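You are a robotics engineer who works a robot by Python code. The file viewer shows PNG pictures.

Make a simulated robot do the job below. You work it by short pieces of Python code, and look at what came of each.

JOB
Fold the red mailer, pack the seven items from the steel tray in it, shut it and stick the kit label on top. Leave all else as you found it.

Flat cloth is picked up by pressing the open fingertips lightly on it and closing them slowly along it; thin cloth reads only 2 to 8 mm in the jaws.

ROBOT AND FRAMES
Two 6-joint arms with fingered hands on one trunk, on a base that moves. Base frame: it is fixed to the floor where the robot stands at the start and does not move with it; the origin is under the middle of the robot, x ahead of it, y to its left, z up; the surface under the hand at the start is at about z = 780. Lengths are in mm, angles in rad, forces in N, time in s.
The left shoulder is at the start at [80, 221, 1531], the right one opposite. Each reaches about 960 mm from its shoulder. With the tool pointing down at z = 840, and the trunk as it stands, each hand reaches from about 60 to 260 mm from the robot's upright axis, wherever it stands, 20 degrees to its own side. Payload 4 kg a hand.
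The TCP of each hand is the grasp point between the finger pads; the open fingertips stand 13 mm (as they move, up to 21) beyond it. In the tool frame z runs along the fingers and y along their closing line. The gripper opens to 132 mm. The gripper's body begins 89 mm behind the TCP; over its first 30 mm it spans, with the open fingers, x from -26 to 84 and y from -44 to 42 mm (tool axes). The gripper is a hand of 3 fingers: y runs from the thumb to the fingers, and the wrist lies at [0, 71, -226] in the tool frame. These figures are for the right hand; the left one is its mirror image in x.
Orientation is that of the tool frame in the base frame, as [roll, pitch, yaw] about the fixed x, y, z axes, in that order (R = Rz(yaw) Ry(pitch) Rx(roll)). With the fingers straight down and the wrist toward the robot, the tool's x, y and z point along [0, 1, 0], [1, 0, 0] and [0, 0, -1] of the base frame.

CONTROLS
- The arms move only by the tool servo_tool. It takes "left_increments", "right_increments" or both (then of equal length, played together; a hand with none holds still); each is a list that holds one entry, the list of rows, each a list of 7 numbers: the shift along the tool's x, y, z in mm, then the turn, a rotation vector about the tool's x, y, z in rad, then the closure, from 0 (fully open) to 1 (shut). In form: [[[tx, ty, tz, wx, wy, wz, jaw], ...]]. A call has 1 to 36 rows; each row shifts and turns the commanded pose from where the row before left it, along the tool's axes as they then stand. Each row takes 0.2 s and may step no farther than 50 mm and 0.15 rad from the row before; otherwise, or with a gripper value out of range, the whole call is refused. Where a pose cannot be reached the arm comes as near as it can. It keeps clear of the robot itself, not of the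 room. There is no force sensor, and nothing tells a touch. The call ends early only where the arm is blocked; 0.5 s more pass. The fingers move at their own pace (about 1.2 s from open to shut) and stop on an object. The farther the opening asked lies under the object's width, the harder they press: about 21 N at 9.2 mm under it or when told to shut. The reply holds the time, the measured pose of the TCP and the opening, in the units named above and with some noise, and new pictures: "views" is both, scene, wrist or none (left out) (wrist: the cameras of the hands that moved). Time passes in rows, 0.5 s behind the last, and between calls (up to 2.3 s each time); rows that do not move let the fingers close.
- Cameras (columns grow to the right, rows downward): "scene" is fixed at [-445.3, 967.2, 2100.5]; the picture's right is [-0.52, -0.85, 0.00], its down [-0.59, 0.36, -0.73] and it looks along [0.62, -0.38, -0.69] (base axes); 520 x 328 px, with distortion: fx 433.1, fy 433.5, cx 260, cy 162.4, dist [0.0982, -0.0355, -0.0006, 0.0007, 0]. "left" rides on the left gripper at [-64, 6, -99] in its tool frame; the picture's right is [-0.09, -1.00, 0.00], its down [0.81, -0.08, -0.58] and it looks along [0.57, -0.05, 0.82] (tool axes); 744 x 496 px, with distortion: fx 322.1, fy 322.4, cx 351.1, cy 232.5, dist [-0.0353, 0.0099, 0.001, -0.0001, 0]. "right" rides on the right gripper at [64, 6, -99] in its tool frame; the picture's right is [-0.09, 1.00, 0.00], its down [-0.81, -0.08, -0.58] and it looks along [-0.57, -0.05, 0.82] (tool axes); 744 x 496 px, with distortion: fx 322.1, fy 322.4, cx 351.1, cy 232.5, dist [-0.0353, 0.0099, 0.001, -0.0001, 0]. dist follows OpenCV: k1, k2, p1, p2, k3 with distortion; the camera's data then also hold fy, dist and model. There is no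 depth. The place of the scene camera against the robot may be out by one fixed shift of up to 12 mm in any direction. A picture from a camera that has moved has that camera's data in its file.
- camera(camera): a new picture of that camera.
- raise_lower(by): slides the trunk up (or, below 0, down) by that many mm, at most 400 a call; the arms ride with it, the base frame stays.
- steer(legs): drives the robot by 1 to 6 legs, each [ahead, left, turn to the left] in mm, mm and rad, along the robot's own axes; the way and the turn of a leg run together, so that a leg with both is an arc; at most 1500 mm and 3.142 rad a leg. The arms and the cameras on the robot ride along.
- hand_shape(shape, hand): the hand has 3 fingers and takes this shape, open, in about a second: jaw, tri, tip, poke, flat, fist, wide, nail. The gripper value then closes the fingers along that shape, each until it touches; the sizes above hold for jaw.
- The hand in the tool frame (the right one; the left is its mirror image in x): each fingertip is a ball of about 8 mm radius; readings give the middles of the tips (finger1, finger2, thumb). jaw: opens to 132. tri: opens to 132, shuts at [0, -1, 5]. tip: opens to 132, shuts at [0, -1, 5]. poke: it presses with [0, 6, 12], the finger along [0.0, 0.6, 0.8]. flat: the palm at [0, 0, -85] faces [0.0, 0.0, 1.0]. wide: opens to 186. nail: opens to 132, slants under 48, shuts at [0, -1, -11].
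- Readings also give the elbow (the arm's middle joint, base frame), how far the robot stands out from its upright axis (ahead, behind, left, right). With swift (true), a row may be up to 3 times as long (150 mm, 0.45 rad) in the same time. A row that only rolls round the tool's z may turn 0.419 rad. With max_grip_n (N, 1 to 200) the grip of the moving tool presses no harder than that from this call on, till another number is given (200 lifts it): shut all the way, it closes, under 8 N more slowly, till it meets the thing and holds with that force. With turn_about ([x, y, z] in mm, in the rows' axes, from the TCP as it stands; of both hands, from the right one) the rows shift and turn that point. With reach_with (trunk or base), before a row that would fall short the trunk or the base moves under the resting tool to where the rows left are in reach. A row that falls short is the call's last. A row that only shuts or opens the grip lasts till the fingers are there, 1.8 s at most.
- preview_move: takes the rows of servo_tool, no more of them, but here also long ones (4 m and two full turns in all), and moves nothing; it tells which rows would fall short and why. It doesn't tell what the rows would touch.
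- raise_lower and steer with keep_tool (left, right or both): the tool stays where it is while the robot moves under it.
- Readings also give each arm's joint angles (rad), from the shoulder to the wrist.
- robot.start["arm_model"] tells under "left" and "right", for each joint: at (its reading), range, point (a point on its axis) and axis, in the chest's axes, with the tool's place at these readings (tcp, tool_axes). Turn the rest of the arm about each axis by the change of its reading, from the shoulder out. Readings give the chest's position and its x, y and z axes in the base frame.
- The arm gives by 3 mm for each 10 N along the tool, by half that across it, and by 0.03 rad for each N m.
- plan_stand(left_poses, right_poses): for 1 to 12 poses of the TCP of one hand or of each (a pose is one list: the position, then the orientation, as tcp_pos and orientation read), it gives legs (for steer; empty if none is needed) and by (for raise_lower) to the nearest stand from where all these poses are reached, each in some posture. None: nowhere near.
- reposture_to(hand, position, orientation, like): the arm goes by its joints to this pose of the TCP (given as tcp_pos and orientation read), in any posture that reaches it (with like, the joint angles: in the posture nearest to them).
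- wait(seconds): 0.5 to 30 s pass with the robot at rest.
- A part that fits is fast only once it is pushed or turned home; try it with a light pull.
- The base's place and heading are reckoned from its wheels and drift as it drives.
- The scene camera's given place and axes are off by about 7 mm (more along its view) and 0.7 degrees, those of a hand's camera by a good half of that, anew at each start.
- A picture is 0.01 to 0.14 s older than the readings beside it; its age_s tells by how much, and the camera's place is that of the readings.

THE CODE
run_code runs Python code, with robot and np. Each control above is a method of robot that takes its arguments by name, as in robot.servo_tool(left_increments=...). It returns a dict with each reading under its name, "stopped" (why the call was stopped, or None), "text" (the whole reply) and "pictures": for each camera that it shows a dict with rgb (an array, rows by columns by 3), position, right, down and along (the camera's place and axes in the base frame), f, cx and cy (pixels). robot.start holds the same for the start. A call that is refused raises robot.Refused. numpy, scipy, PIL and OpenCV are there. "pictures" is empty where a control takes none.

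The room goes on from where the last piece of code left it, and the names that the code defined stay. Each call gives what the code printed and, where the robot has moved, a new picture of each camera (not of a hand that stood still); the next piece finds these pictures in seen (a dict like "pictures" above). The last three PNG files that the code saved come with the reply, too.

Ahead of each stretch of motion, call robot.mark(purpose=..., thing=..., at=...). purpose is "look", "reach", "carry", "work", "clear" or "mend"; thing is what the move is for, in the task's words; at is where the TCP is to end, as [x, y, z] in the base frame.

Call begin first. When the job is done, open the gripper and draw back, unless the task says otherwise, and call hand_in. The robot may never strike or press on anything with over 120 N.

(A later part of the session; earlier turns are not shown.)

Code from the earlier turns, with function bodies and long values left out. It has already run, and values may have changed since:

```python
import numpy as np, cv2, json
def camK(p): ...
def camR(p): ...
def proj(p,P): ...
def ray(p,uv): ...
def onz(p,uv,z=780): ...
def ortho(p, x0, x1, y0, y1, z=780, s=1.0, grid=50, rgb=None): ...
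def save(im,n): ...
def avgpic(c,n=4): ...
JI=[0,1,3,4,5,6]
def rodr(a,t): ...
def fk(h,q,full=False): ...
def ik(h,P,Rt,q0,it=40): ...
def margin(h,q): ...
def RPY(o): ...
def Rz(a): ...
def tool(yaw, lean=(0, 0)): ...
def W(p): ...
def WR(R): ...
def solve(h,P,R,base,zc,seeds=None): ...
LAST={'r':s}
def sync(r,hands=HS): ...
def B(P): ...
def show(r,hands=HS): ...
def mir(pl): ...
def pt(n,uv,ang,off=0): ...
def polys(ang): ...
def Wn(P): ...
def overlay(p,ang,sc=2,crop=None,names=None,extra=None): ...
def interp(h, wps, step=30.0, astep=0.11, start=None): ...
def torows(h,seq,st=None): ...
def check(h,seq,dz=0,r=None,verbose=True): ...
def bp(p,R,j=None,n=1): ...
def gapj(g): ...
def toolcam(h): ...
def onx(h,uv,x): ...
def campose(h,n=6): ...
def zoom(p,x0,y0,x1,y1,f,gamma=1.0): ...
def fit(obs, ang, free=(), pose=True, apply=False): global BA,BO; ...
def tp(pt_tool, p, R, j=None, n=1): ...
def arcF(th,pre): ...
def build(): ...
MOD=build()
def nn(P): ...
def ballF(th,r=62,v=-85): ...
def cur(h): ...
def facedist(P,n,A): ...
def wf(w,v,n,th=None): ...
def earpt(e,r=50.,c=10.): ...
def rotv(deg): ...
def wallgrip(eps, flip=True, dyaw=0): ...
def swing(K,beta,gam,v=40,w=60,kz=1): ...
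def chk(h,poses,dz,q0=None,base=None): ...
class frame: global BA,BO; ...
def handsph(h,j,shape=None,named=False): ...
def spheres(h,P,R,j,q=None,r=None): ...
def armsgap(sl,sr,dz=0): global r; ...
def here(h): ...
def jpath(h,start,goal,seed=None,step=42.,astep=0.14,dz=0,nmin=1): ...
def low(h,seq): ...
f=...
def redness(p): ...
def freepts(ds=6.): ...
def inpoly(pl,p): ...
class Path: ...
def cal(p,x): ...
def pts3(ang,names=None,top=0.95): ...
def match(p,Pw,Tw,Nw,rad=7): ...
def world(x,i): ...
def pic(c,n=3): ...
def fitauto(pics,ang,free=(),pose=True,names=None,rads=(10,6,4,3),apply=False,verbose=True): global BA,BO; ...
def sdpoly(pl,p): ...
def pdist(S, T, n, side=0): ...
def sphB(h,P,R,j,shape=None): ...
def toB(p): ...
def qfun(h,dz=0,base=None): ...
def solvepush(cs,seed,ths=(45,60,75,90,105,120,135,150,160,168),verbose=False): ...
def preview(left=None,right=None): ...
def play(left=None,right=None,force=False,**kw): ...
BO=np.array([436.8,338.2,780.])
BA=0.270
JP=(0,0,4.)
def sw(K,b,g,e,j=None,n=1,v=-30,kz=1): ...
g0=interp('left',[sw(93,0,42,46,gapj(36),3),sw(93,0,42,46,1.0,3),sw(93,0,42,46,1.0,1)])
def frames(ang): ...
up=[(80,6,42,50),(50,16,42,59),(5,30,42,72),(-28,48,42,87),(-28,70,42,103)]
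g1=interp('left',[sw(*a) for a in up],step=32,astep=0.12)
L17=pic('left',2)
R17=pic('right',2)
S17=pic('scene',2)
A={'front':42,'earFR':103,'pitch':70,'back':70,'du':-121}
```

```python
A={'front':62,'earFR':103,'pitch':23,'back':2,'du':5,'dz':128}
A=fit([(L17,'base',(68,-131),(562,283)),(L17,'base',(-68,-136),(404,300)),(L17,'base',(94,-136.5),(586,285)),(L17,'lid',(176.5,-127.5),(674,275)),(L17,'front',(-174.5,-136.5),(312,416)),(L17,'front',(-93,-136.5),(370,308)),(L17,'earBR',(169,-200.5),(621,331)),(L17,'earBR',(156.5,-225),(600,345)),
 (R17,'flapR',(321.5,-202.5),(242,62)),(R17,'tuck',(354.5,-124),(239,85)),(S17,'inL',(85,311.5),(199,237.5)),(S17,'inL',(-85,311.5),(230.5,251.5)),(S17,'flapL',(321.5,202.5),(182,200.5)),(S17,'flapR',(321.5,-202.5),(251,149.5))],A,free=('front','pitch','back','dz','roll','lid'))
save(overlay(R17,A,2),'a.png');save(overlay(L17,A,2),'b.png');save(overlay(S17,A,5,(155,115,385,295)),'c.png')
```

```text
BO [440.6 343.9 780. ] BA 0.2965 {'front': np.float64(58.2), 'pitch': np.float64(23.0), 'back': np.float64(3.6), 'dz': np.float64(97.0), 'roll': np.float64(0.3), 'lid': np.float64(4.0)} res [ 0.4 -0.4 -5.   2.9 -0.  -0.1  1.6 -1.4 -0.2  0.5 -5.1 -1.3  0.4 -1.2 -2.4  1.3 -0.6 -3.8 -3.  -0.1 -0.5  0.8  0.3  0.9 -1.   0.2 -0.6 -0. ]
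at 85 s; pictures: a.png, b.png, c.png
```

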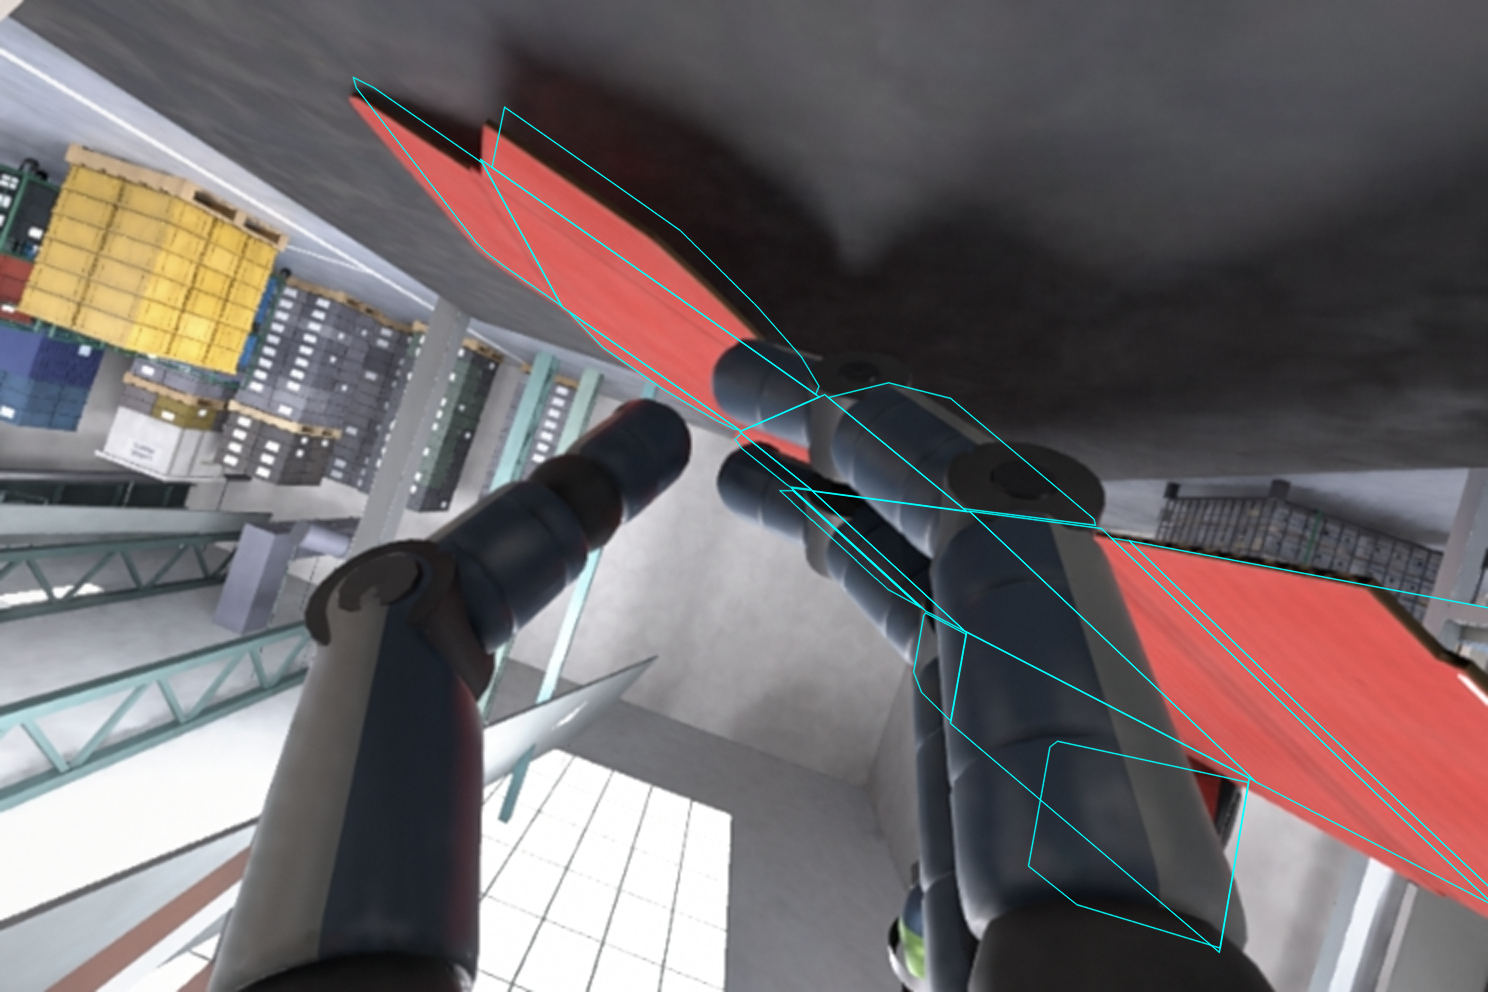

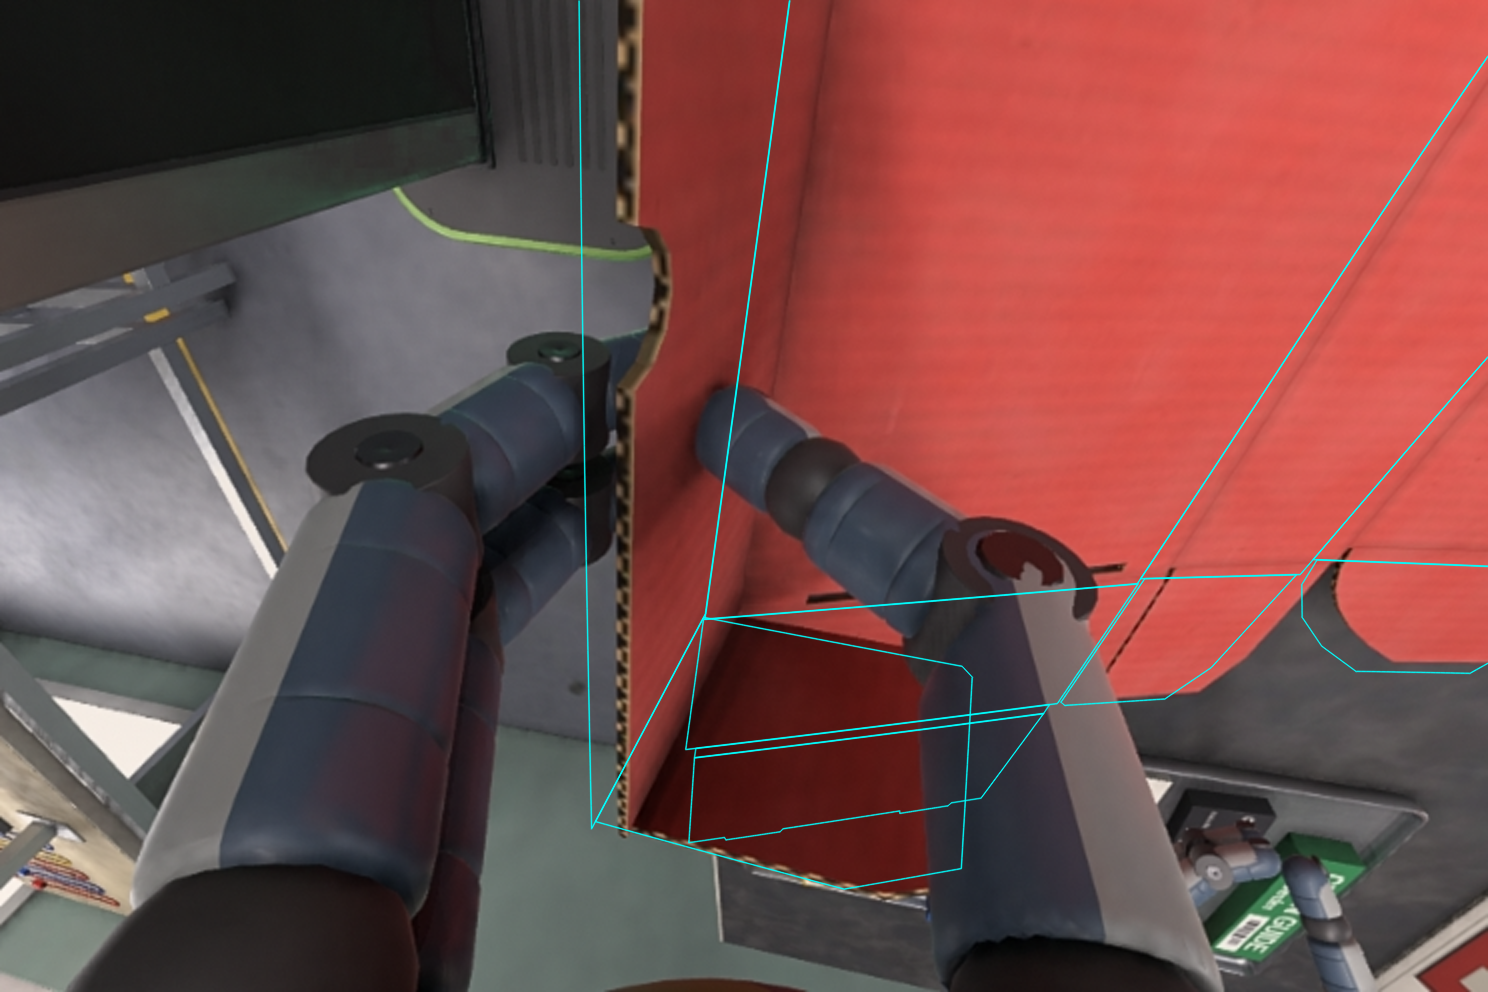

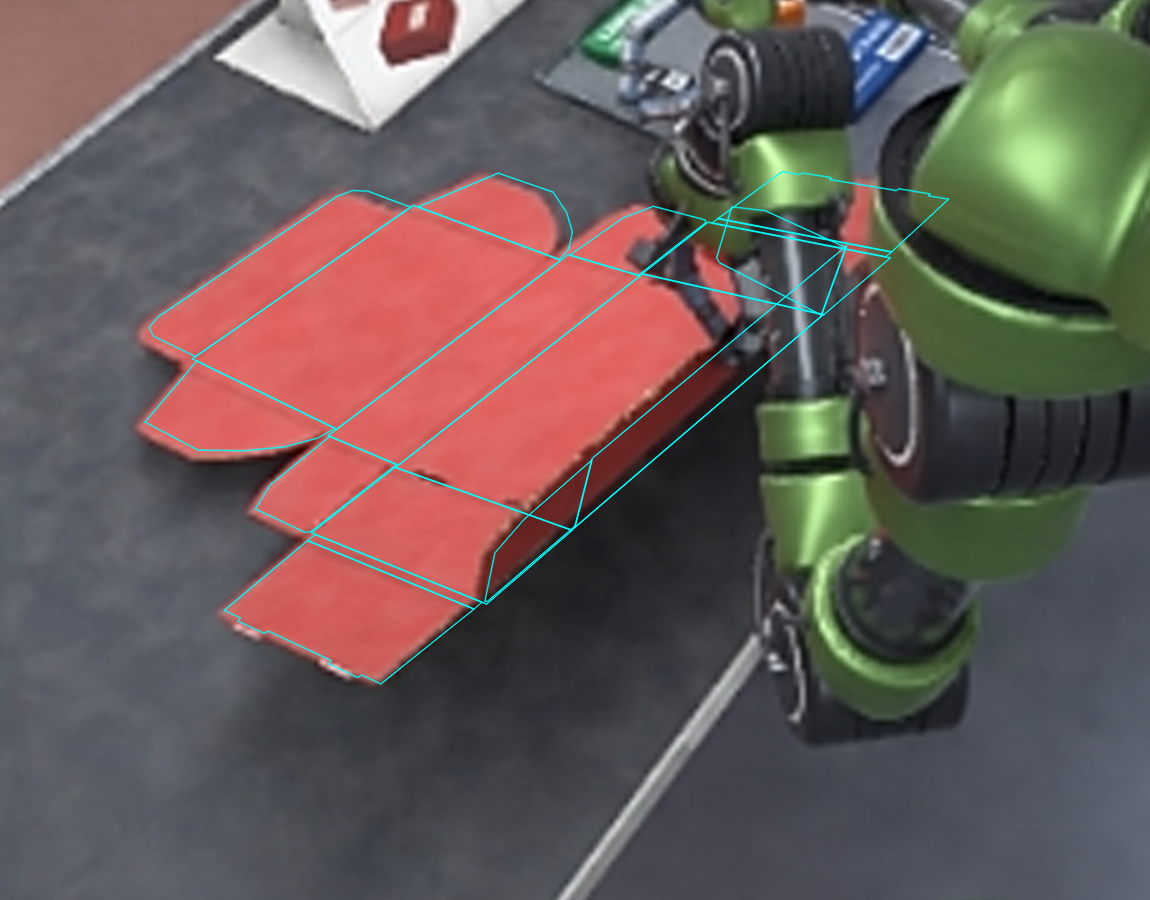

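```python
import inspect
names=['W','WR','B','Wn','cur','tool','wallgrip','swing','sw','wf','earpt','bp','tp','gapj','interp','here','check','chk','preview','play','sync','show','handsph','sphB','spheres','low','armsgap','pdist','toB','solvepush','pic','overlay','fit','fitauto','frames','polys','pt','margin','ik','fk','qfun','ortho','zoom','save','proj','ray','onz']
ps=pic('scene');pl=pic('left');pr=pic('right')
save(ps['rgb'],'s.png') if False else None
from PIL import Image
Image.fromarray(ps['rgb'].astype(np.uint8)).resize((1560,984),Image.LANCZOS).save('s.png')
Image.fromarray(pl['rgb'].astype(np.uint8)).resize((1488,992),Image.LANCZOS).save('l.png')
Image.fromarray(pr['rgb'].astype(np.uint8)).resize((1488,992),Image.LANCZOS).save('r.png')
```

```text
at 85 s; pictures: s.png, l.png, r.png
```

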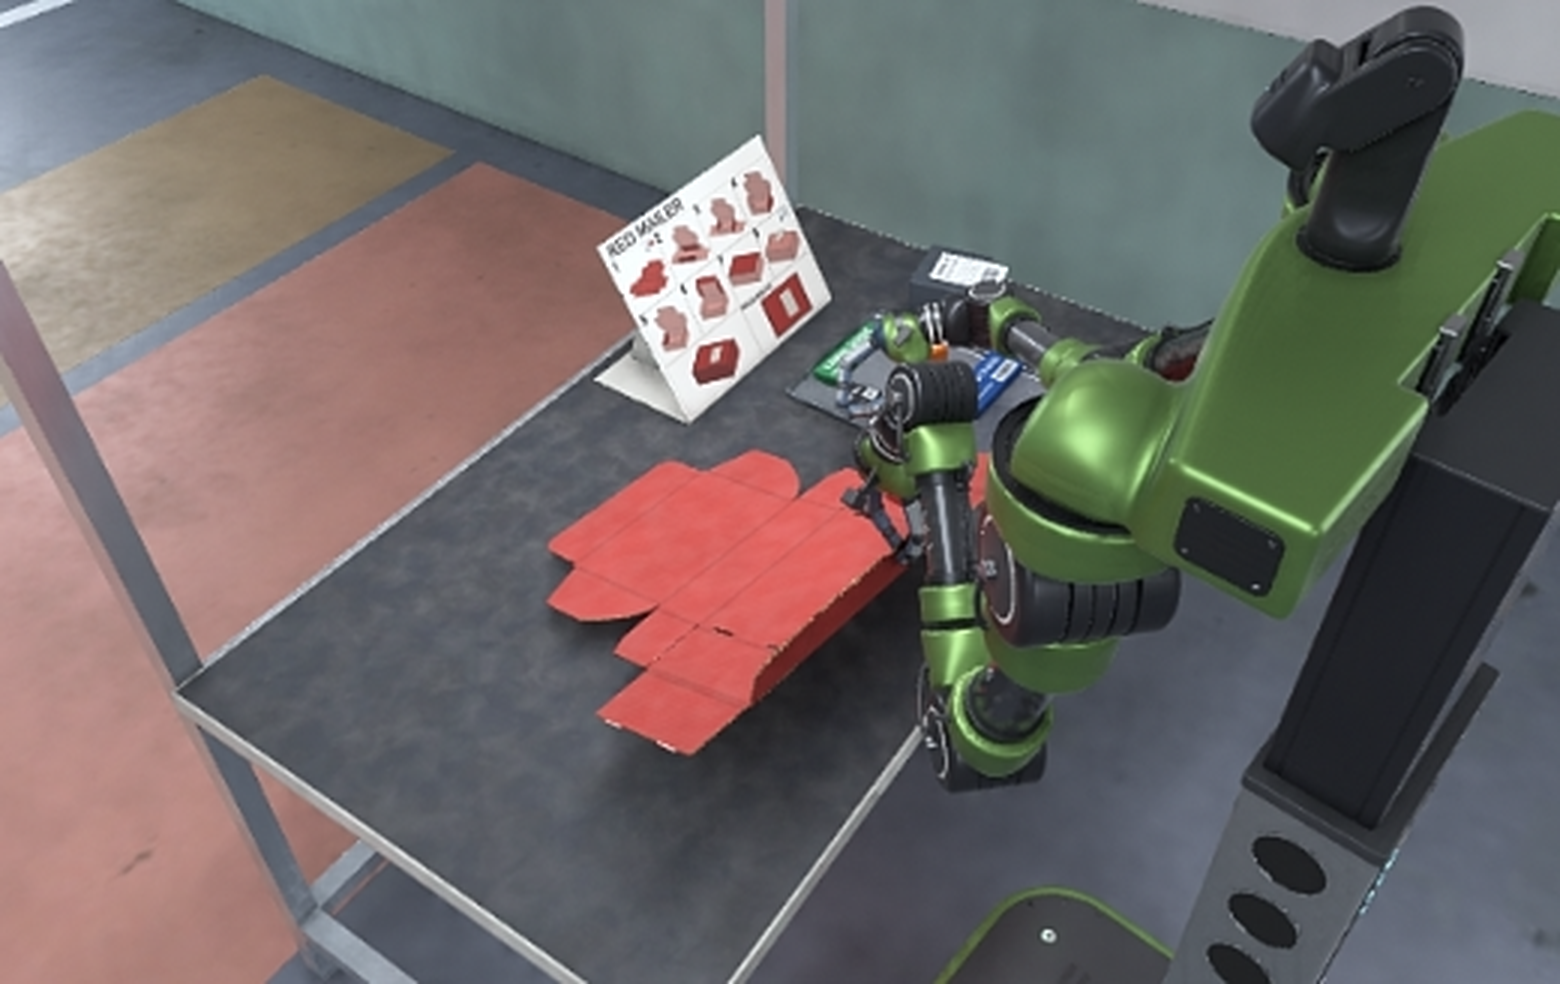

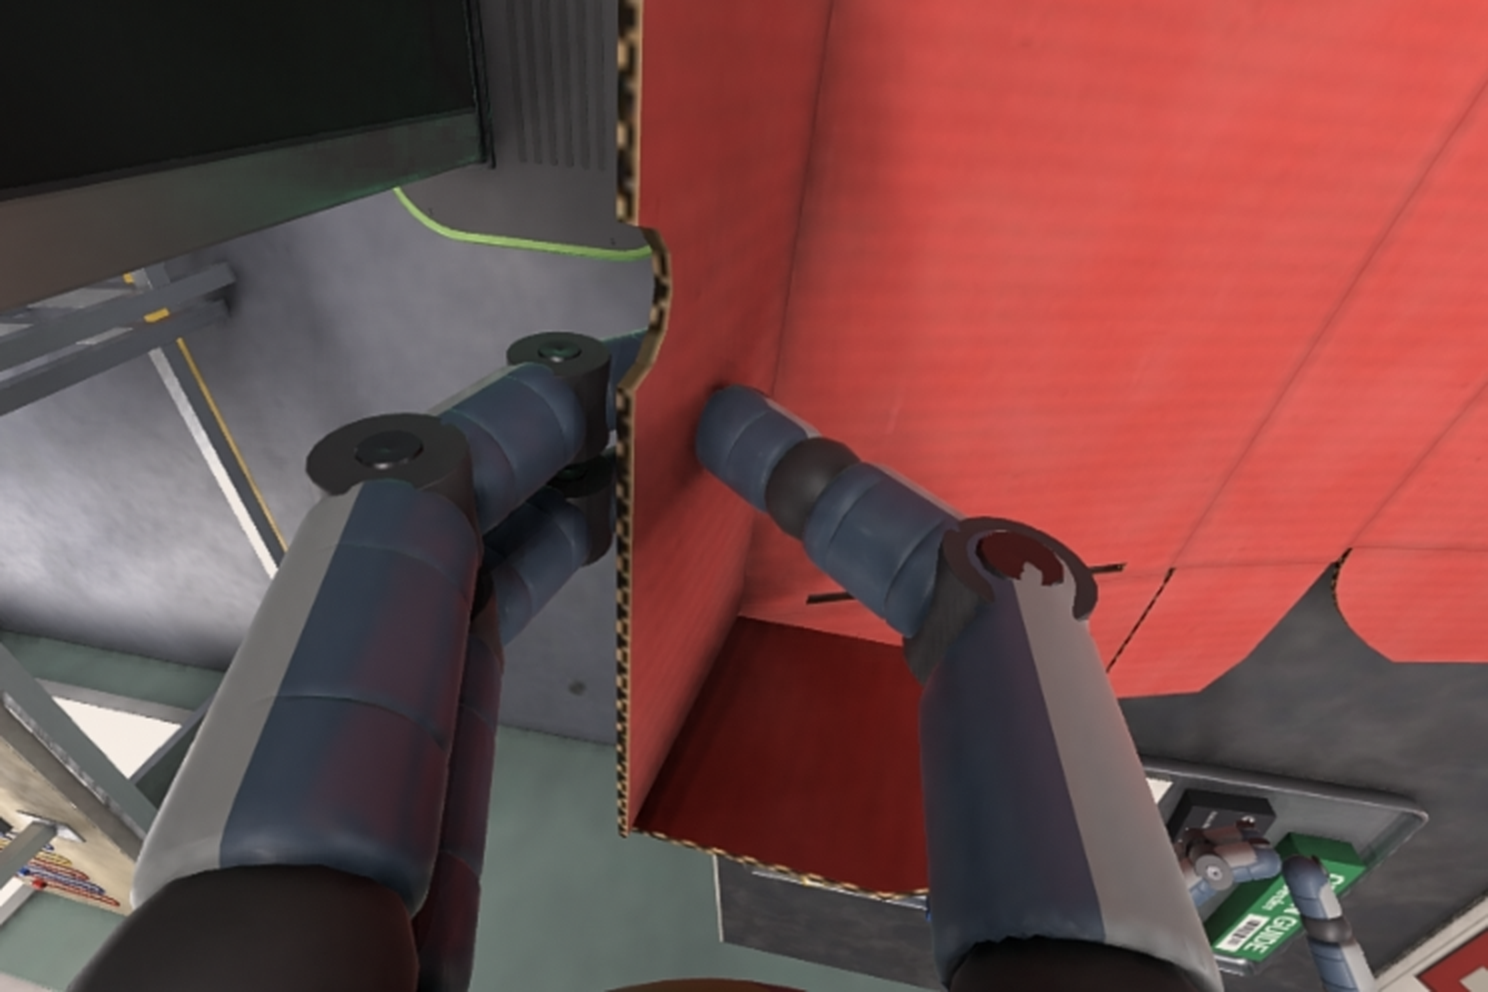

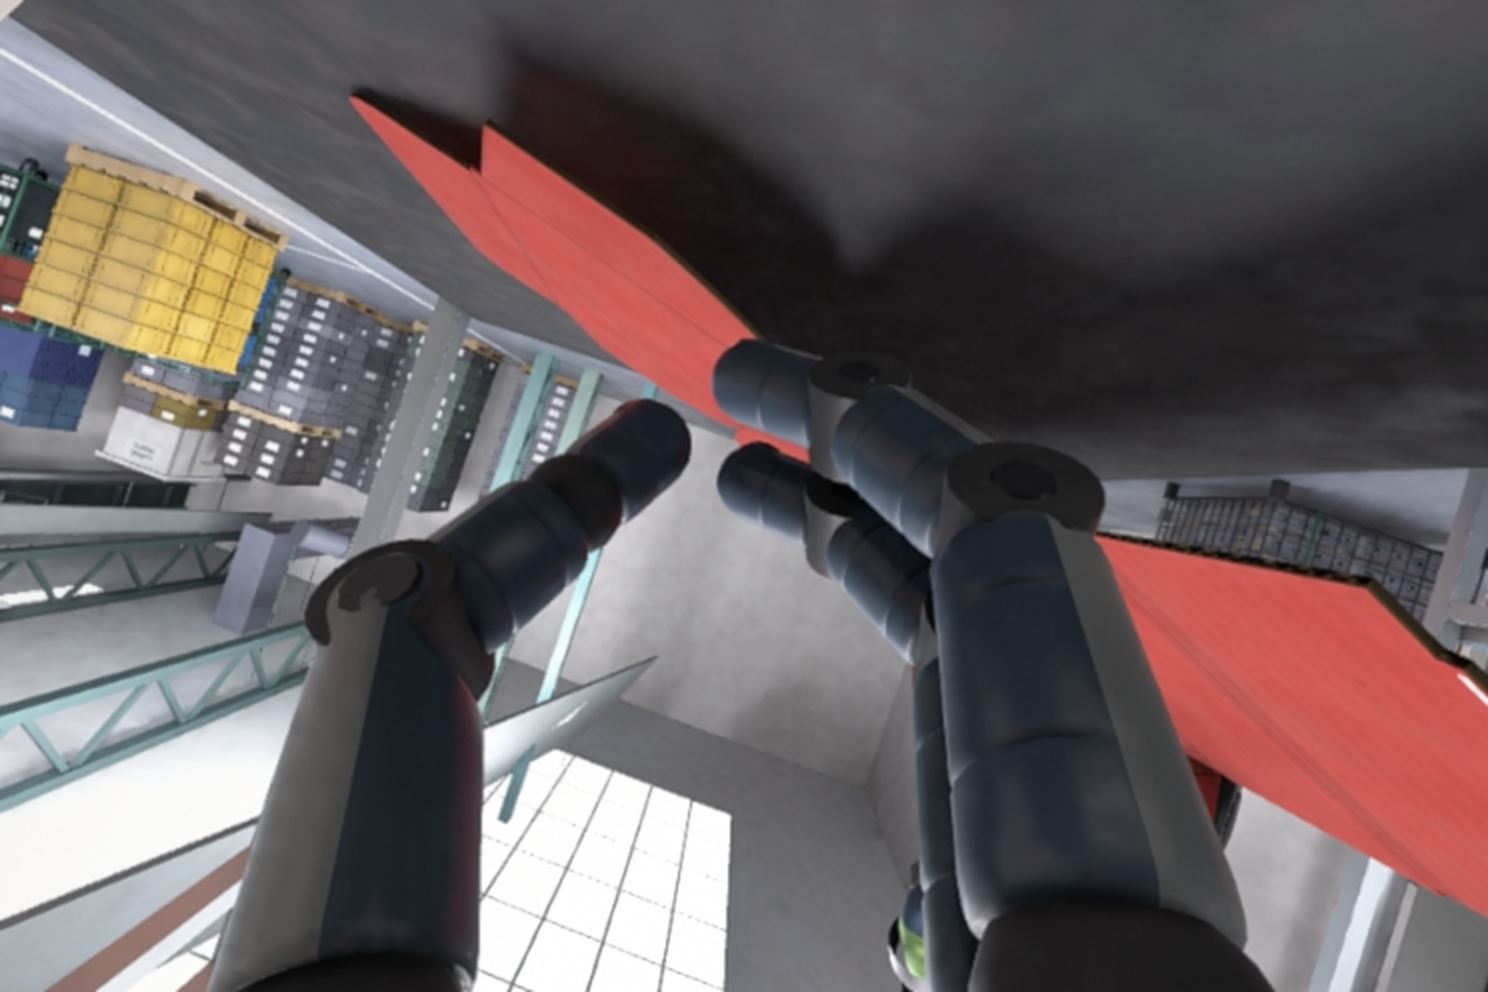

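```python
from scipy.optimize import least_squares
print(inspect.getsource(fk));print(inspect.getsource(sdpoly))
def armfun(h,dz=0,base=None):
    r=LAST['r'];C=np.array(r['chest axes']).T;c=np.array(r['chest position'])+[0,0,dz]
    if base is not None: C=Rz(base[2]);c=np.array([base[0],base[1],c[2]])
    Mx=Rz(-BA)@C;o=B(c)
    def f(q6):
        q=np.zeros(7);q[JI]=q6;P,R,pts=fk(h,q,True);pts=np.array(pts)@Mx.T+o
        FA=np.array([np.r_[pts[2]+(pts[4]-pts[2])*k,52 if k>0.1 else 70] for k in np.linspace(0,0.85,6)])
        return Mx@P+o,Mx@R,q,FA
    def inv(P,R,q0): return ik(h,Mx.T@(P-o),Mx.T@R,np.array(q0,float),it=100)
    return f,inv
SN=handsph('right',0.97,'jaw',True)[1];print(SN)
r=LAST['r']
f,inv=armfun('right');print(f(np.array(r['right_joint angles'])[JI]))
f,inv=armfun('left');print(f(np.array(r['left_joint angles'])[JI]))
print(B(r['chest position']))
```

```text
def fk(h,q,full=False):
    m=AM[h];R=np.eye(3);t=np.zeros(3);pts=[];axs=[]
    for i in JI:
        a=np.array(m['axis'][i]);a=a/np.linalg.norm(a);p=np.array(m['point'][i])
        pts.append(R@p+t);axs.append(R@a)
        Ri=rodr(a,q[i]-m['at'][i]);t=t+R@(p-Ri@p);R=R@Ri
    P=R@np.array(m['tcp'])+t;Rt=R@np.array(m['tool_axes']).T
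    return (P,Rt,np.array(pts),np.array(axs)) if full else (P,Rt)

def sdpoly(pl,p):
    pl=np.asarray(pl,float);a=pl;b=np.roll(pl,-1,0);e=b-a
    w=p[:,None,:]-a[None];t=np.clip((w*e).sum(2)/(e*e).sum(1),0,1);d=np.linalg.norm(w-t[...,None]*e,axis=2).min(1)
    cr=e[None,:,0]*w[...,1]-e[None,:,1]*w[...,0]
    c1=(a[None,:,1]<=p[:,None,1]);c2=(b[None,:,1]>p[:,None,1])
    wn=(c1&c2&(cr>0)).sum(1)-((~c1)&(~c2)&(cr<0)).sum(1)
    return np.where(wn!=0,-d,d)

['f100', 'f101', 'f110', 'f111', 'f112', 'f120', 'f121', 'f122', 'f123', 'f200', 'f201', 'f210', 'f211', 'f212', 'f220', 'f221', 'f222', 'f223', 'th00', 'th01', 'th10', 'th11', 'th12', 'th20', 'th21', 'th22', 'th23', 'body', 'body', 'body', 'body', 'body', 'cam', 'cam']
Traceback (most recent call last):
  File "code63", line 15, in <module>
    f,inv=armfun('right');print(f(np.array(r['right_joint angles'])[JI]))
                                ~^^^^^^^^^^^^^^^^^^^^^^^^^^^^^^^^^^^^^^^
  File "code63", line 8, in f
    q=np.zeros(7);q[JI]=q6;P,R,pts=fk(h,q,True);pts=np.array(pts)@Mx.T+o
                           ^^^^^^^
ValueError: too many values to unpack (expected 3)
at 85 s; pictures: none, as the robot has not moved
```

```python
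def armfun(h,dz=0,base=None):
    r=LAST['r'];C=np.array(r['chest axes']).T;c=np.array(r['chest position'])+[0,0,dz]
    if base is not None: C=Rz(base[2]);c=np.array([base[0],base[1],c[2]])
    Mx=Rz(-BA)@C;o=B(c)
    def f(q6):
        q=np.zeros(7);q[JI]=q6;P,R,pts,_=fk(h,q,True);pts=np.array(pts)@Mx.T+o
        FA=np.array([np.r_[pts[2]+(pts[4]-pts[2])*k,52 if k>0.1 else 70] for k in np.linspace(0,0.85,6)])
        return Mx@P+o,Mx@R,q,FA
    def inv(P,R,q0): return ik(h,Mx.T@(P-o),Mx.T@R,np.array(q0,float),it=100)
    return f,inv
np.set_printoptions(suppress=True,linewidth=200)
f,inv=armfun('right');print([x.round(2) for x in f(np.array(r['right_joint angles'])[JI])])
f,inv=armfun('left');print([x.round(2) for x in f(np.array(r['left_joint angles'])[JI])])
print(B(r['chest position']))
def lidpath(dz,ths,rts,vts,w_sm=10,verbose=True,x0=None):
    f,inv=armfun('right',dz)
    prev=inv(*cur('right'),r['right_joint angles'])[0][JI] if x0 is None else x0
    out=[]
    for th,rt,vt in zip(ths,rts,vts):
        A={'back':th,'front':41,'earFR':104};T=frames(A)
        def res(x):
            P,R,q,FA=f(x);S=sphB('right',P,R,0.97,'jaw');Rb,tb=T['back'];l=(P+R@[0,0,5.]-tb)@Rb
            m=margin('right',q);m[2]=min(m[2],q[3]-0.35)
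            dl=np.minimum(pdist(S,T,'lid',-1),pdist(S,T,'flapR',-1))
            tips=S[[0,9,18]];lt=(tips[:,:3]-tb)@Rb;gap=(-lt[:,2]-tips[:,3]-1).min()
            SA=np.r_[S,FA]
            o=[[dl.min()*2,gap*(0.25 if th>40 else 0.05),(l[0]-93-rt)*0.15,(l[1]-vt)*0.5]]
            o+=[np.minimum(0,pdist(SA,T,n,-1)-mg) for n,mg in(('back',0),('earBR',8),('tuck',5))]
            o+=[np.minimum(0,pdist(FA,T,'flapR',0)-15),np.minimum(0,pdist(SA,T,'earFR',0)-8),np.minimum(0,S[:,2]-S[:,3]-np.where(S[:,1]<-350,60,12)),np.minimum(0,m-0.2)*100,[min(0,q[1]+0.4)*100]]
            o.append((x-prev)*w_sm)
            return np.concatenate(o)
        so=least_squares(res,prev,max_nfev=60);prev=so.x;P,R,q,FA=f(prev);S=sphB('right',P,R,0.97,'jaw')
        dl=np.minimum(pdist(S,T,'lid',-1),pdist(S,T,'flapR',-1));Rb,tb=T['back'];l=(P+R@[0,0,5.]-tb)@Rb
        if verbose: print(th,P.round(0),'z',R[:,2].round(2),'y',R[:,1].round(2),'r %.0f n %.0f'%(l[0]-93,l[2]),SN[dl.argmin()],'cost %.0f'%so.cost,'q',prev.round(2))
        out.append((th,P,R,q))
    return out
for dz in (0,-60):
    print(dz);o=lidpath(dz,[24,35,50,70,90,110,130,145,156],[175,175,170,160,150,140,135,130,125],[-165,-140,-118,-108,-105,-105,-100,-100,-100])
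```

```text
[array([ 223.84, -286.86,  118.6 ]), array([[ 0.4 , -0.91,  0.12],
       [-0.57, -0.14,  0.81],
       [-0.72, -0.39, -0.57]]), array([ 0.48,  0.6 ,  0.  ,  0.74,  1.45, -1.22,  2.22]), array([[-161.86, -340.47,  331.77,   70.  ],
       [-111.92, -364.2 ,  312.67,   52.  ],
       [ -61.99, -387.92,  293.57,   52.  ],
       [ -12.05, -411.65,  274.47,   52.  ],
       [  37.89, -435.38,  255.37,   52.  ],
       [  87.82, -459.1 ,  236.27,   52.  ]])]
[array([-75.58, -29.37, 227.85]), array([[-0.  , -0.98, -0.22],
       [-1.  , -0.  ,  0.  ],
       [-0.  ,  0.22, -0.98]]), array([-0.7 ,  0.19,  0.  ,  2.13, -0.3 , -1.92, -2.64]), array([[-312.71,  139.89,  258.04,   70.  ],
       [-275.73,  111.  ,  292.96,   52.  ],
       [-238.74,   82.11,  327.88,   52.  ],
       [-201.76,   53.22,  362.8 ,   52.  ],
       [-164.77,   24.33,  397.72,   52.  ],
       [-127.79,   -4.56,  432.63,   52.  ]])]
[-464.517  -17.949  618.8  ]
0
24 [ 187. -183.   60.] z [ 0.08  0.91 -0.4 ] y [-0.97 -0.03 -0.26] r 109 n 13 th00 cost 89 q [ 0.35  0.49  0.66  1.62 -1.11  2.26]
35 [ 192. -184.   64.] z [ 0.08  0.91 -0.41] y [-0.96 -0.03 -0.27] r 116 n -7 th11 cost 257 q [ 0.34  0.5   0.66  1.62 -1.1   2.26]
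50 [ 214. -137.   58.] z [ 0.07  0.82 -0.57] y [-0.86 -0.24 -0.45] r 119 n -58 body cost 108 q [ 0.23  0.54  0.64  1.6  -1.09  1.98]
70 [ 167. -134.  101.] z [-0.05  0.86 -0.51] y [-0.66 -0.41 -0.63] r 117 n -36 f220 cost 180 q [ 0.27  0.49  0.79  1.63 -1.41  1.91]
90 [ 124. -109.  151.] z [-0.29  0.84 -0.45] y [-0.49 -0.54 -0.68] r 148 n -30 f220 cost 5 q [ 0.22  0.53  0.83  1.64 -1.68  1.98]
110 [  71. -109.  141.] z [-0.42  0.83 -0.37] y [-0.48 -0.55 -0.68] r 138 n -24 f210 cost 1 q [ 0.22  0.47  0.84  1.67 -1.81  2.03]
130 [  28. -104.  117.] z [-0.48  0.83 -0.29] y [-0.57 -0.54 -0.62] r 131 n -22 f210 cost 1 q [ 0.23  0.38  0.85  1.68 -1.81  2.11]
145 [   4. -104.   96.] z [-0.51  0.81 -0.29] y [-0.6  -0.58 -0.55] r 129 n -24 f110 cost 1 q [ 0.23  0.34  0.86  1.62 -1.81  2.14]
156 [  -9. -104.   77.] z [-0.52  0.79 -0.31] y [-0.61 -0.6  -0.51] r 125 n -25 f110 cost 0 q [ 0.23  0.33  0.85  1.57 -1.79  2.13]
-60
24 [ 205. -196.   67.] z [ 0.1   0.9  -0.42] y [-0.96 -0.03 -0.29] r 129 n 13 th00 cost 121 q [ 0.36  0.44  0.96  1.5  -1.11  2.5 ]
35 [ 266. -146.   37.] z [ 0.22  0.85 -0.47] y [-0.95  0.07 -0.3 ] r 162 n -72 f222 cost 15 q [ 0.22  0.53  0.75  1.6  -0.83  2.33]
50 [ 242. -122.   97.] z [ 0.05  0.99 -0.14] y [-0.98  0.02 -0.2 ] r 169 n -53 f222 cost 34 q [ 0.23  0.63  0.55  1.81 -1.09  2.45]
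70 [ 188. -112.  140.] z [-0.27  0.95 -0.14] y [-0.89 -0.3  -0.35] r 162 n -40 f220 cost 14 q [ 0.23  0.69  0.55  1.74 -1.44  2.42]
90 [ 121. -109.  150.] z [-0.5   0.86 -0.07] y [-0.79 -0.49 -0.38] r 149 n -26 f220 cost 4 q [ 0.21  0.66  0.57  1.73 -1.69  2.47]
110 [  70. -109.  137.] z [-0.61  0.79  0.04] y [-0.75 -0.57 -0.34] r 137 n -22 f110 cost 1 q [ 0.2   0.6   0.57  1.75 -1.81  2.53]
130 [  36. -104.  117.] z [-0.65  0.76  0.09] y [-0.75 -0.62 -0.22] r 128 n -28 f120 cost 3 q [ 0.19  0.52  0.63  1.7  -1.81  2.65]
145 [  12. -103.   93.] z [-0.66  0.75 -0.05] y [-0.72 -0.64 -0.28] r 122 n -27 f120 cost 4 q [ 0.2   0.42  0.82  1.63 -1.81  2.58]
156 [  -3. -103.   74.] z [-0.64  0.74 -0.22] y [-0.66 -0.67 -0.33] r 120 n -25 f110 cost 3 q [ 0.2   0.34  0.99  1.56 -1.81  2.5 ]
at 85 s; pictures: none, as the robot has not moved
```

```python
def thc(S):
    # fold angle at which a rigid lid+flap rests on the hand
    best=(-99,None)
    for i,s in enumerate(S):
        rr=np.hypot(s[0]-93,s[2]-1);p=np.array([[93+rr,s[1]]])
        for n in('lid','flapR','back','earBR','tuck'):
            d=max(0,sdpoly(MOD[n][3],p)[0])
            if d<s[3]:
                t=np.degrees(np.arctan2(s[2]-1,s[0]-93)+np.arcsin(min(1,(np.sqrt(s[3]**2-d*d)+1)/rr)))
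                if t>best[0]:best=(round(t,1),SN[i] if i<len(SN) else 'arm',n,round(rr),round(s[1]))
    return best
for dz in (0,-30,-60):
    f,inv=armfun('right',dz);print('dz',dz)
    for R in (tool(-160,(8,55)),tool(-165,(15,50)),tool(-150,(15,50)),tool(-170,(15,55))):
        q=r['right_joint angles']
        for P in [(240,-215,32),(243,-180,32),(245,-168,48),(243,-135,52),(225,-118,85)]:
            q,e=inv(np.array(P,float),R,q);S=sphB('right',np.array(P,float),R,0.97,'jaw')
            print(P,'e %.3f'%e,q.round(2),'low %.0f'%(S[:,2]-S[:,3]).min(),thc(S))
        print()
f,inv=armfun('left',-30);print(inv(*cur('left'),r['left_joint angles']))
```

```text
dz 0
(240, -215, 32) e 0.066 [ 0.35  0.59  0.    0.55  1.58 -1.06  2.01] low 8 (np.float64(13.8), 'th00', 'flapR', 160, -209)
(243, -180, 32) e 0.045 [ 0.28  0.83  0.    0.04  1.77 -1.04  1.69] low 8 (np.float64(25.0), 'th20', 'flapR', 193, -208)
(245, -168, 48) e 0.012 [ 0.27  0.73  0.    0.28  1.7  -1.02  1.85] low 24 (np.float64(33.3), 'f212', 'flapR', 128, -191)
(243, -135, 52) e 0.000 [ 0.21  0.64  0.    0.45  1.67 -0.97  1.95] low 28 (np.float64(47.1), 'f223', 'flapR', 147, -202)
(225, -118, 85) e 0.000 [ 0.18  0.45  0.    0.9   1.5  -0.94  2.26] low 61 (np.float64(63.6), 'body', 'flapR', 200, -241)

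(240, -215, 32) e 0.001 [ 0.33  0.6   0.    0.5   1.65 -0.96  1.89] low 8 (np.float64(13.2), 'th00', 'flapR', 161, -210)
(243, -180, 32) e 0.000 [ 0.26  0.56  0.    0.57  1.66 -0.9   1.93] low 8 (np.float64(26.3), 'th20', 'flapR', 190, -209)
(245, -168, 48) e 0.000 [ 0.24  0.5   0.    0.72  1.59 -0.87  2.04] low 24 (np.float64(35.9), 'f220', 'flapR', 122, -194)
(243, -135, 52) e 0.000 [ 0.18  0.46  0.    0.8   1.58 -0.81  2.1 ] low 28 (np.float64(53.9), 'body', 'flapR', 157, -221)
(225, -118, 85) e 0.000 [ 0.15  0.34  0.    1.09  1.42 -0.79  2.33] low 61 (np.float64(72.0), 'body', 'flapR', 197, -232)

(240, -215, 32) e 0.027 [ 0.34  0.63  0.    0.44  1.7  -1.12  1.63] low 8 (np.float64(14.6), 'th00', 'flapR', 160, -208)
(243, -180, 32) e 0.013 [ 0.28  0.77  0.    0.13  1.82 -1.11  1.44] low 8 (np.float64(30.0), 'th21', 'flapR', 185, -214)
(245, -168, 48) e 2.969 [ 0.36  2.16  0.    0.03  1.13 -1.78 -3.  ] low 24 (np.float64(36.7), 'th22', 'flapR', 194, -214)
(243, -135, 52) e 3.205 [ 0.32  2.16  0.    0.03  1.51 -2.01 -3.  ] low 28 (np.float64(51.6), 'body', 'flapR', 156, -224)
(225, -118, 85) e 3.453 [ 0.3   2.16  0.    0.03  2.03 -1.92 -3.  ] low 61 (np.float64(71.5), 'body', 'flapR', 197, -233)

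(240, -215, 32) e 0.004 [ 0.34  0.73  0.    0.21  1.78 -0.98  1.81] low 8 (np.float64(12.8), 'th00', 'flapR', 161, -210)
(243, -180, 32) e 0.000 [ 0.28  0.63  0.    0.4   1.76 -0.91  1.91] low 8 (np.float64(24.2), 'f211', 'flapR', 123, -190)
(245, -168, 48) e 0.000 [ 0.25  0.54  0.    0.62  1.67 -0.87  2.07] low 24 (np.float64(36.2), 'f220', 'flapR', 122, -194)
(243, -135, 52) e 0.000 [ 0.19  0.49  0.    0.72  1.65 -0.81  2.13] low 28 (np.float64(49.7), 'body', 'flapR', 152, -225)
(225, -118, 85) e 0.000 [ 0.16  0.35  0.    1.04  1.48 -0.79  2.39] low 61 (np.float64(68.3), 'body', 'flapR', 189, -239)

dz -30
(240, -215, 32) e 0.003 [ 0.35  0.78  0.    0.21  1.66 -1.1   1.85] low 8 (np.float64(13.8), 'th00', 'flapR', 160, -209)
(243, -180, 32) e 0.000 [ 0.29  0.67  0.    0.43  1.63 -1.04  1.97] low 8 (np.float64(25.0), 'th20', 'flapR', 193, -208)
(245, -168, 48) e 0.001 [ 0.27  0.6   0.    0.63  1.57 -1.02  2.11] low 24 (np.float64(33.3), 'f212', 'flapR', 128, -191)
(243, -135, 52) e 0.000 [ 0.21  0.54  0.    0.73  1.55 -0.96  2.17] low 28 (np.float64(47.1), 'f223', 'flapR', 147, -202)
(225, -118, 85) e 0.000 [ 0.18  0.42  0.    1.04  1.43 -0.95  2.39] low 61 (np.float64(63.6), 'body', 'flapR', 200, -241)

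(240, -215, 32) e 0.000 [ 0.33  0.51  0.    0.76  1.53 -0.95  2.1 ] low 8 (np.float64(13.2), 'th00', 'flapR', 161, -210)
(243, -180, 32) e 0.000 [ 0.26  0.48  0.    0.81  1.53 -0.89  2.12] low 8 (np.float64(26.3), 'th20', 'flapR', 190, -209)
(245, -168, 48) e 0.000 [ 0.24  0.45  0.    0.9   1.48 -0.87  2.21] low 24 (np.float64(35.9), 'f220', 'flapR', 122, -194)
(243, -135, 52) e 0.000 [ 0.18  0.42  0.    0.97  1.46 -0.82  2.26] low 28 (np.float64(53.9), 'body', 'flapR', 157, -221)
(225, -118, 85) e 0.000 [ 0.15  0.32  0.    1.21  1.33 -0.81  2.47] low 61 (np.float64(72.0), 'body', 'flapR', 197, -232)

(240, -215, 32) e 0.000 [ 0.35  0.6   0.    0.56  1.66 -1.13  1.74] low 8 (np.float64(14.6), 'th00', 'flapR', 160, -208)
(243, -180, 32) e 0.000 [ 0.28  0.56  0.    0.63  1.67 -1.07  1.77] low 8 (np.float64(30.0), 'th21', 'flapR', 185, -214)
(245, -168, 48) e 0.000 [ 0.26  0.52  0.    0.76  1.63 -1.04  1.86] low 24 (np.float64(36.7), 'th22', 'flapR', 194, -214)
(243, -135, 52) e 0.000 [ 0.2   0.47  0.    0.84  1.62 -0.98  1.91] low 28 (np.float64(51.6), 'body', 'flapR', 156, -224)
(225, -118, 85) e 0.001 [ 0.17  0.36  0.    1.12  1.51 -0.95  2.11] low 61 (np.float64(71.5), 'body', 'flapR', 197, -233)

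(240, -215, 32) e 0.000 [ 0.34  0.54  0.    0.66  1.59 -0.95  2.14] low 8 (np.float64(12.8), 'th00', 'flapR', 161, -210)
(243, -180, 32) e 0.000 [ 0.28  0.51  0.    0.72  1.6  -0.89  2.17] low 8 (np.float64(24.2), 'f211', 'flapR', 123, -190)
(245, -168, 48) e 0.000 [ 0.25  0.47  0.    0.83  1.55 -0.87  2.26] low 24 (np.float64(36.2), 'f220', 'flapR', 122, -194)
(243, -135, 52) e 0.000 [ 0.19  0.43  0.    0.91  1.53 -0.81  2.31] low 28 (np.float64(49.7), 'body', 'flapR', 152, -225)
(225, -118, 85) e 0.001 [ 0.16  0.33  0.    1.16  1.38 -0.8   2.53] low 61 (np.float64(68.3), 'body', 'flapR', 189, -239)

dz -60
(240, -215, 32) e 0.001 [ 0.35  0.6   0.    0.66  1.52 -1.1   2.15] low 8 (np.float64(13.8), 'th00', 'flapR', 160, -209)
(243, -180, 32) e 0.000 [ 0.29  0.57  0.    0.72  1.52 -1.04  2.18] low 8 (np.float64(25.0), 'th20', 'flapR', 193, -208)
(245, -168, 48) e 0.000 [ 0.27  0.54  0.    0.82  1.48 -1.02  2.27] low 24 (np.float64(33.3), 'f212', 'flapR', 128, -191)
(243, -135, 52) e 0.000 [ 0.21  0.5   0.    0.9   1.46 -0.97  2.32] low 28 (np.float64(47.1), 'f223', 'flapR', 147, -202)
(225, -118, 85) e 0.001 [ 0.18  0.4   0.    1.16  1.36 -0.97  2.51] low 61 (np.float64(63.6), 'body', 'flapR', 200, -241)

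(240, -215, 32) e 0.000 [ 0.33  0.46  0.    0.93  1.45 -0.96  2.25] low 8 (np.float64(13.2), 'th00', 'flapR', 161, -210)
(243, -180, 32) e 0.000 [ 0.26  0.44  0.    0.97  1.44 -0.9   2.27] low 8 (np.float64(26.3), 'th20', 'flapR', 190, -209)
(245, -168, 48) e 0.000 [ 0.24  0.42  0.    1.04  1.39 -0.89  2.35] low 24 (np.float64(35.9), 'f220', 'flapR', 122, -194)
(243, -135, 52) e 0.000 [ 0.18  0.39  0.    1.1   1.37 -0.83  2.4 ] low 28 (np.float64(53.9), 'body', 'flapR', 157, -221)
(225, -118, 85) e 0.000 [ 0.15  0.31  0.    1.31  1.24 -0.84  2.59] low 61 (np.float64(72.0), 'body', 'flapR', 197, -232)

(240, -215, 32) e 0.000 [ 0.35  0.53  0.    0.79  1.58 -1.12  1.91] low 8 (np.float64(14.6), 'th00', 'flapR', 160, -208)
(243, -180, 32) e 0.000 [ 0.28  0.5   0.    0.84  1.59 -1.06  1.93] low 8 (np.float64(30.0), 'th21', 'flapR', 185, -214)
(245, -168, 48) e 0.000 [ 0.26  0.47  0.    0.93  1.55 -1.04  2.  ] low 24 (np.float64(36.7), 'th22', 'flapR', 194, -214)
(243, -135, 52) e 0.000 [ 0.2   0.44  0.    0.99  1.54 -0.98  2.05] low 28 (np.float64(51.6), 'body', 'flapR', 156, -224)
(225, -118, 85) e 0.000 [ 0.17  0.35  0.    1.23  1.44 -0.96  2.22] low 61 (np.float64(71.5), 'body', 'flapR', 197, -233)

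(240, -215, 32) e 0.000 [ 0.34  0.48  0.    0.86  1.5  -0.96  2.3 ] low 8 (np.float64(12.8), 'th00', 'flapR', 161, -210)
(243, -180, 32) e 0.000 [ 0.28  0.45  0.    0.9   1.5  -0.89  2.33] low 8 (np.float64(24.2), 'f211', 'flapR', 123, -190)
(245, -168, 48) e 0.000 [ 0.25  0.43  0.    0.99  1.45 -0.88  2.41] low 24 (np.float64(36.2), 'f220', 'flapR', 122, -194)
(243, -135, 52) e 0.000 [ 0.19  0.4   0.    1.05  1.42 -0.82  2.46] low 28 (np.float64(49.7), 'body', 'flapR', 152, -225)
(225, -118, 85) e 0.000 [ 0.16  0.32  0.    1.27  1.29 -0.82  2.66] low 61 (np.float64(68.3), 'body', 'flapR', 189, -239)

(array([-0.686,  0.254,  0.   ,  2.154, -0.307, -2.005, -2.676]), np.float64(1.1220474892520256e-05))
at 85 s; pictures: none, as the robot has not moved
```

```python
from contextlib import contextmanager
@contextmanager
def frame(o,a):
    global BO,BA
    s=(BO,BA);BO,BA=np.array(o,float),a
    try: yield
    finally: BO,BA=s
A0=dict(du=5,pitch=23,back=3.6,lid=4,dz=97,front=58,earFR=104)
with frame([440.6,343.9,780],0.2965):
    save(overlay(ps,A0,3),'s.png');save(overlay(pr,A0,2),'r.png')
    fl=Wn(polys(A0)['flapR']);er=Wn(polys(A0)['earBR'])
print(np.array([B(p) for p in fl]).round(0));print(np.array([B(p) for p in er]).round(0))
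RE=tool(-165,(15,50))
sr=interp('right',[bp((236,-240,60),RE),bp((238,-215,33),RE),bp((238,-174,33),RE,None,3)])
check('right',sr);print(preview(None,sr),low('right',sr).round(0))
```

```text
[[ 185. -118.   70.]
 [ 189. -133.   70.]
 [ 204. -154.   66.]
 [ 228. -173.   59.]
 [ 261. -191.   50.]
 [ 327. -190.   32.]
 [ 351. -114.   25.]]
[[ 109. -129.   97.]
 [ 111. -215.   97.]
 [ 114. -218.   96.]
 [ 169. -216.   77.]
 [ 180. -191.   73.]
 [ 182. -127.   72.]]
right rows 8 min margin 0.50 at 4 end 0.61 q [ 0.26  0.52  0.    0.65  1.64 -0.88  1.97]
(True, 'every row is in reach\nright fingertips at the last pose, as now bent (base frame): [[709.0, 229.0, 797.0], [698.0, 241.0, 814.0], [722.0, 240.0, 815.0]]') [73. 54. 36. 22.  9.  9.  9.  9.]
at 85 s; pictures: scene, s.png, r.png
```

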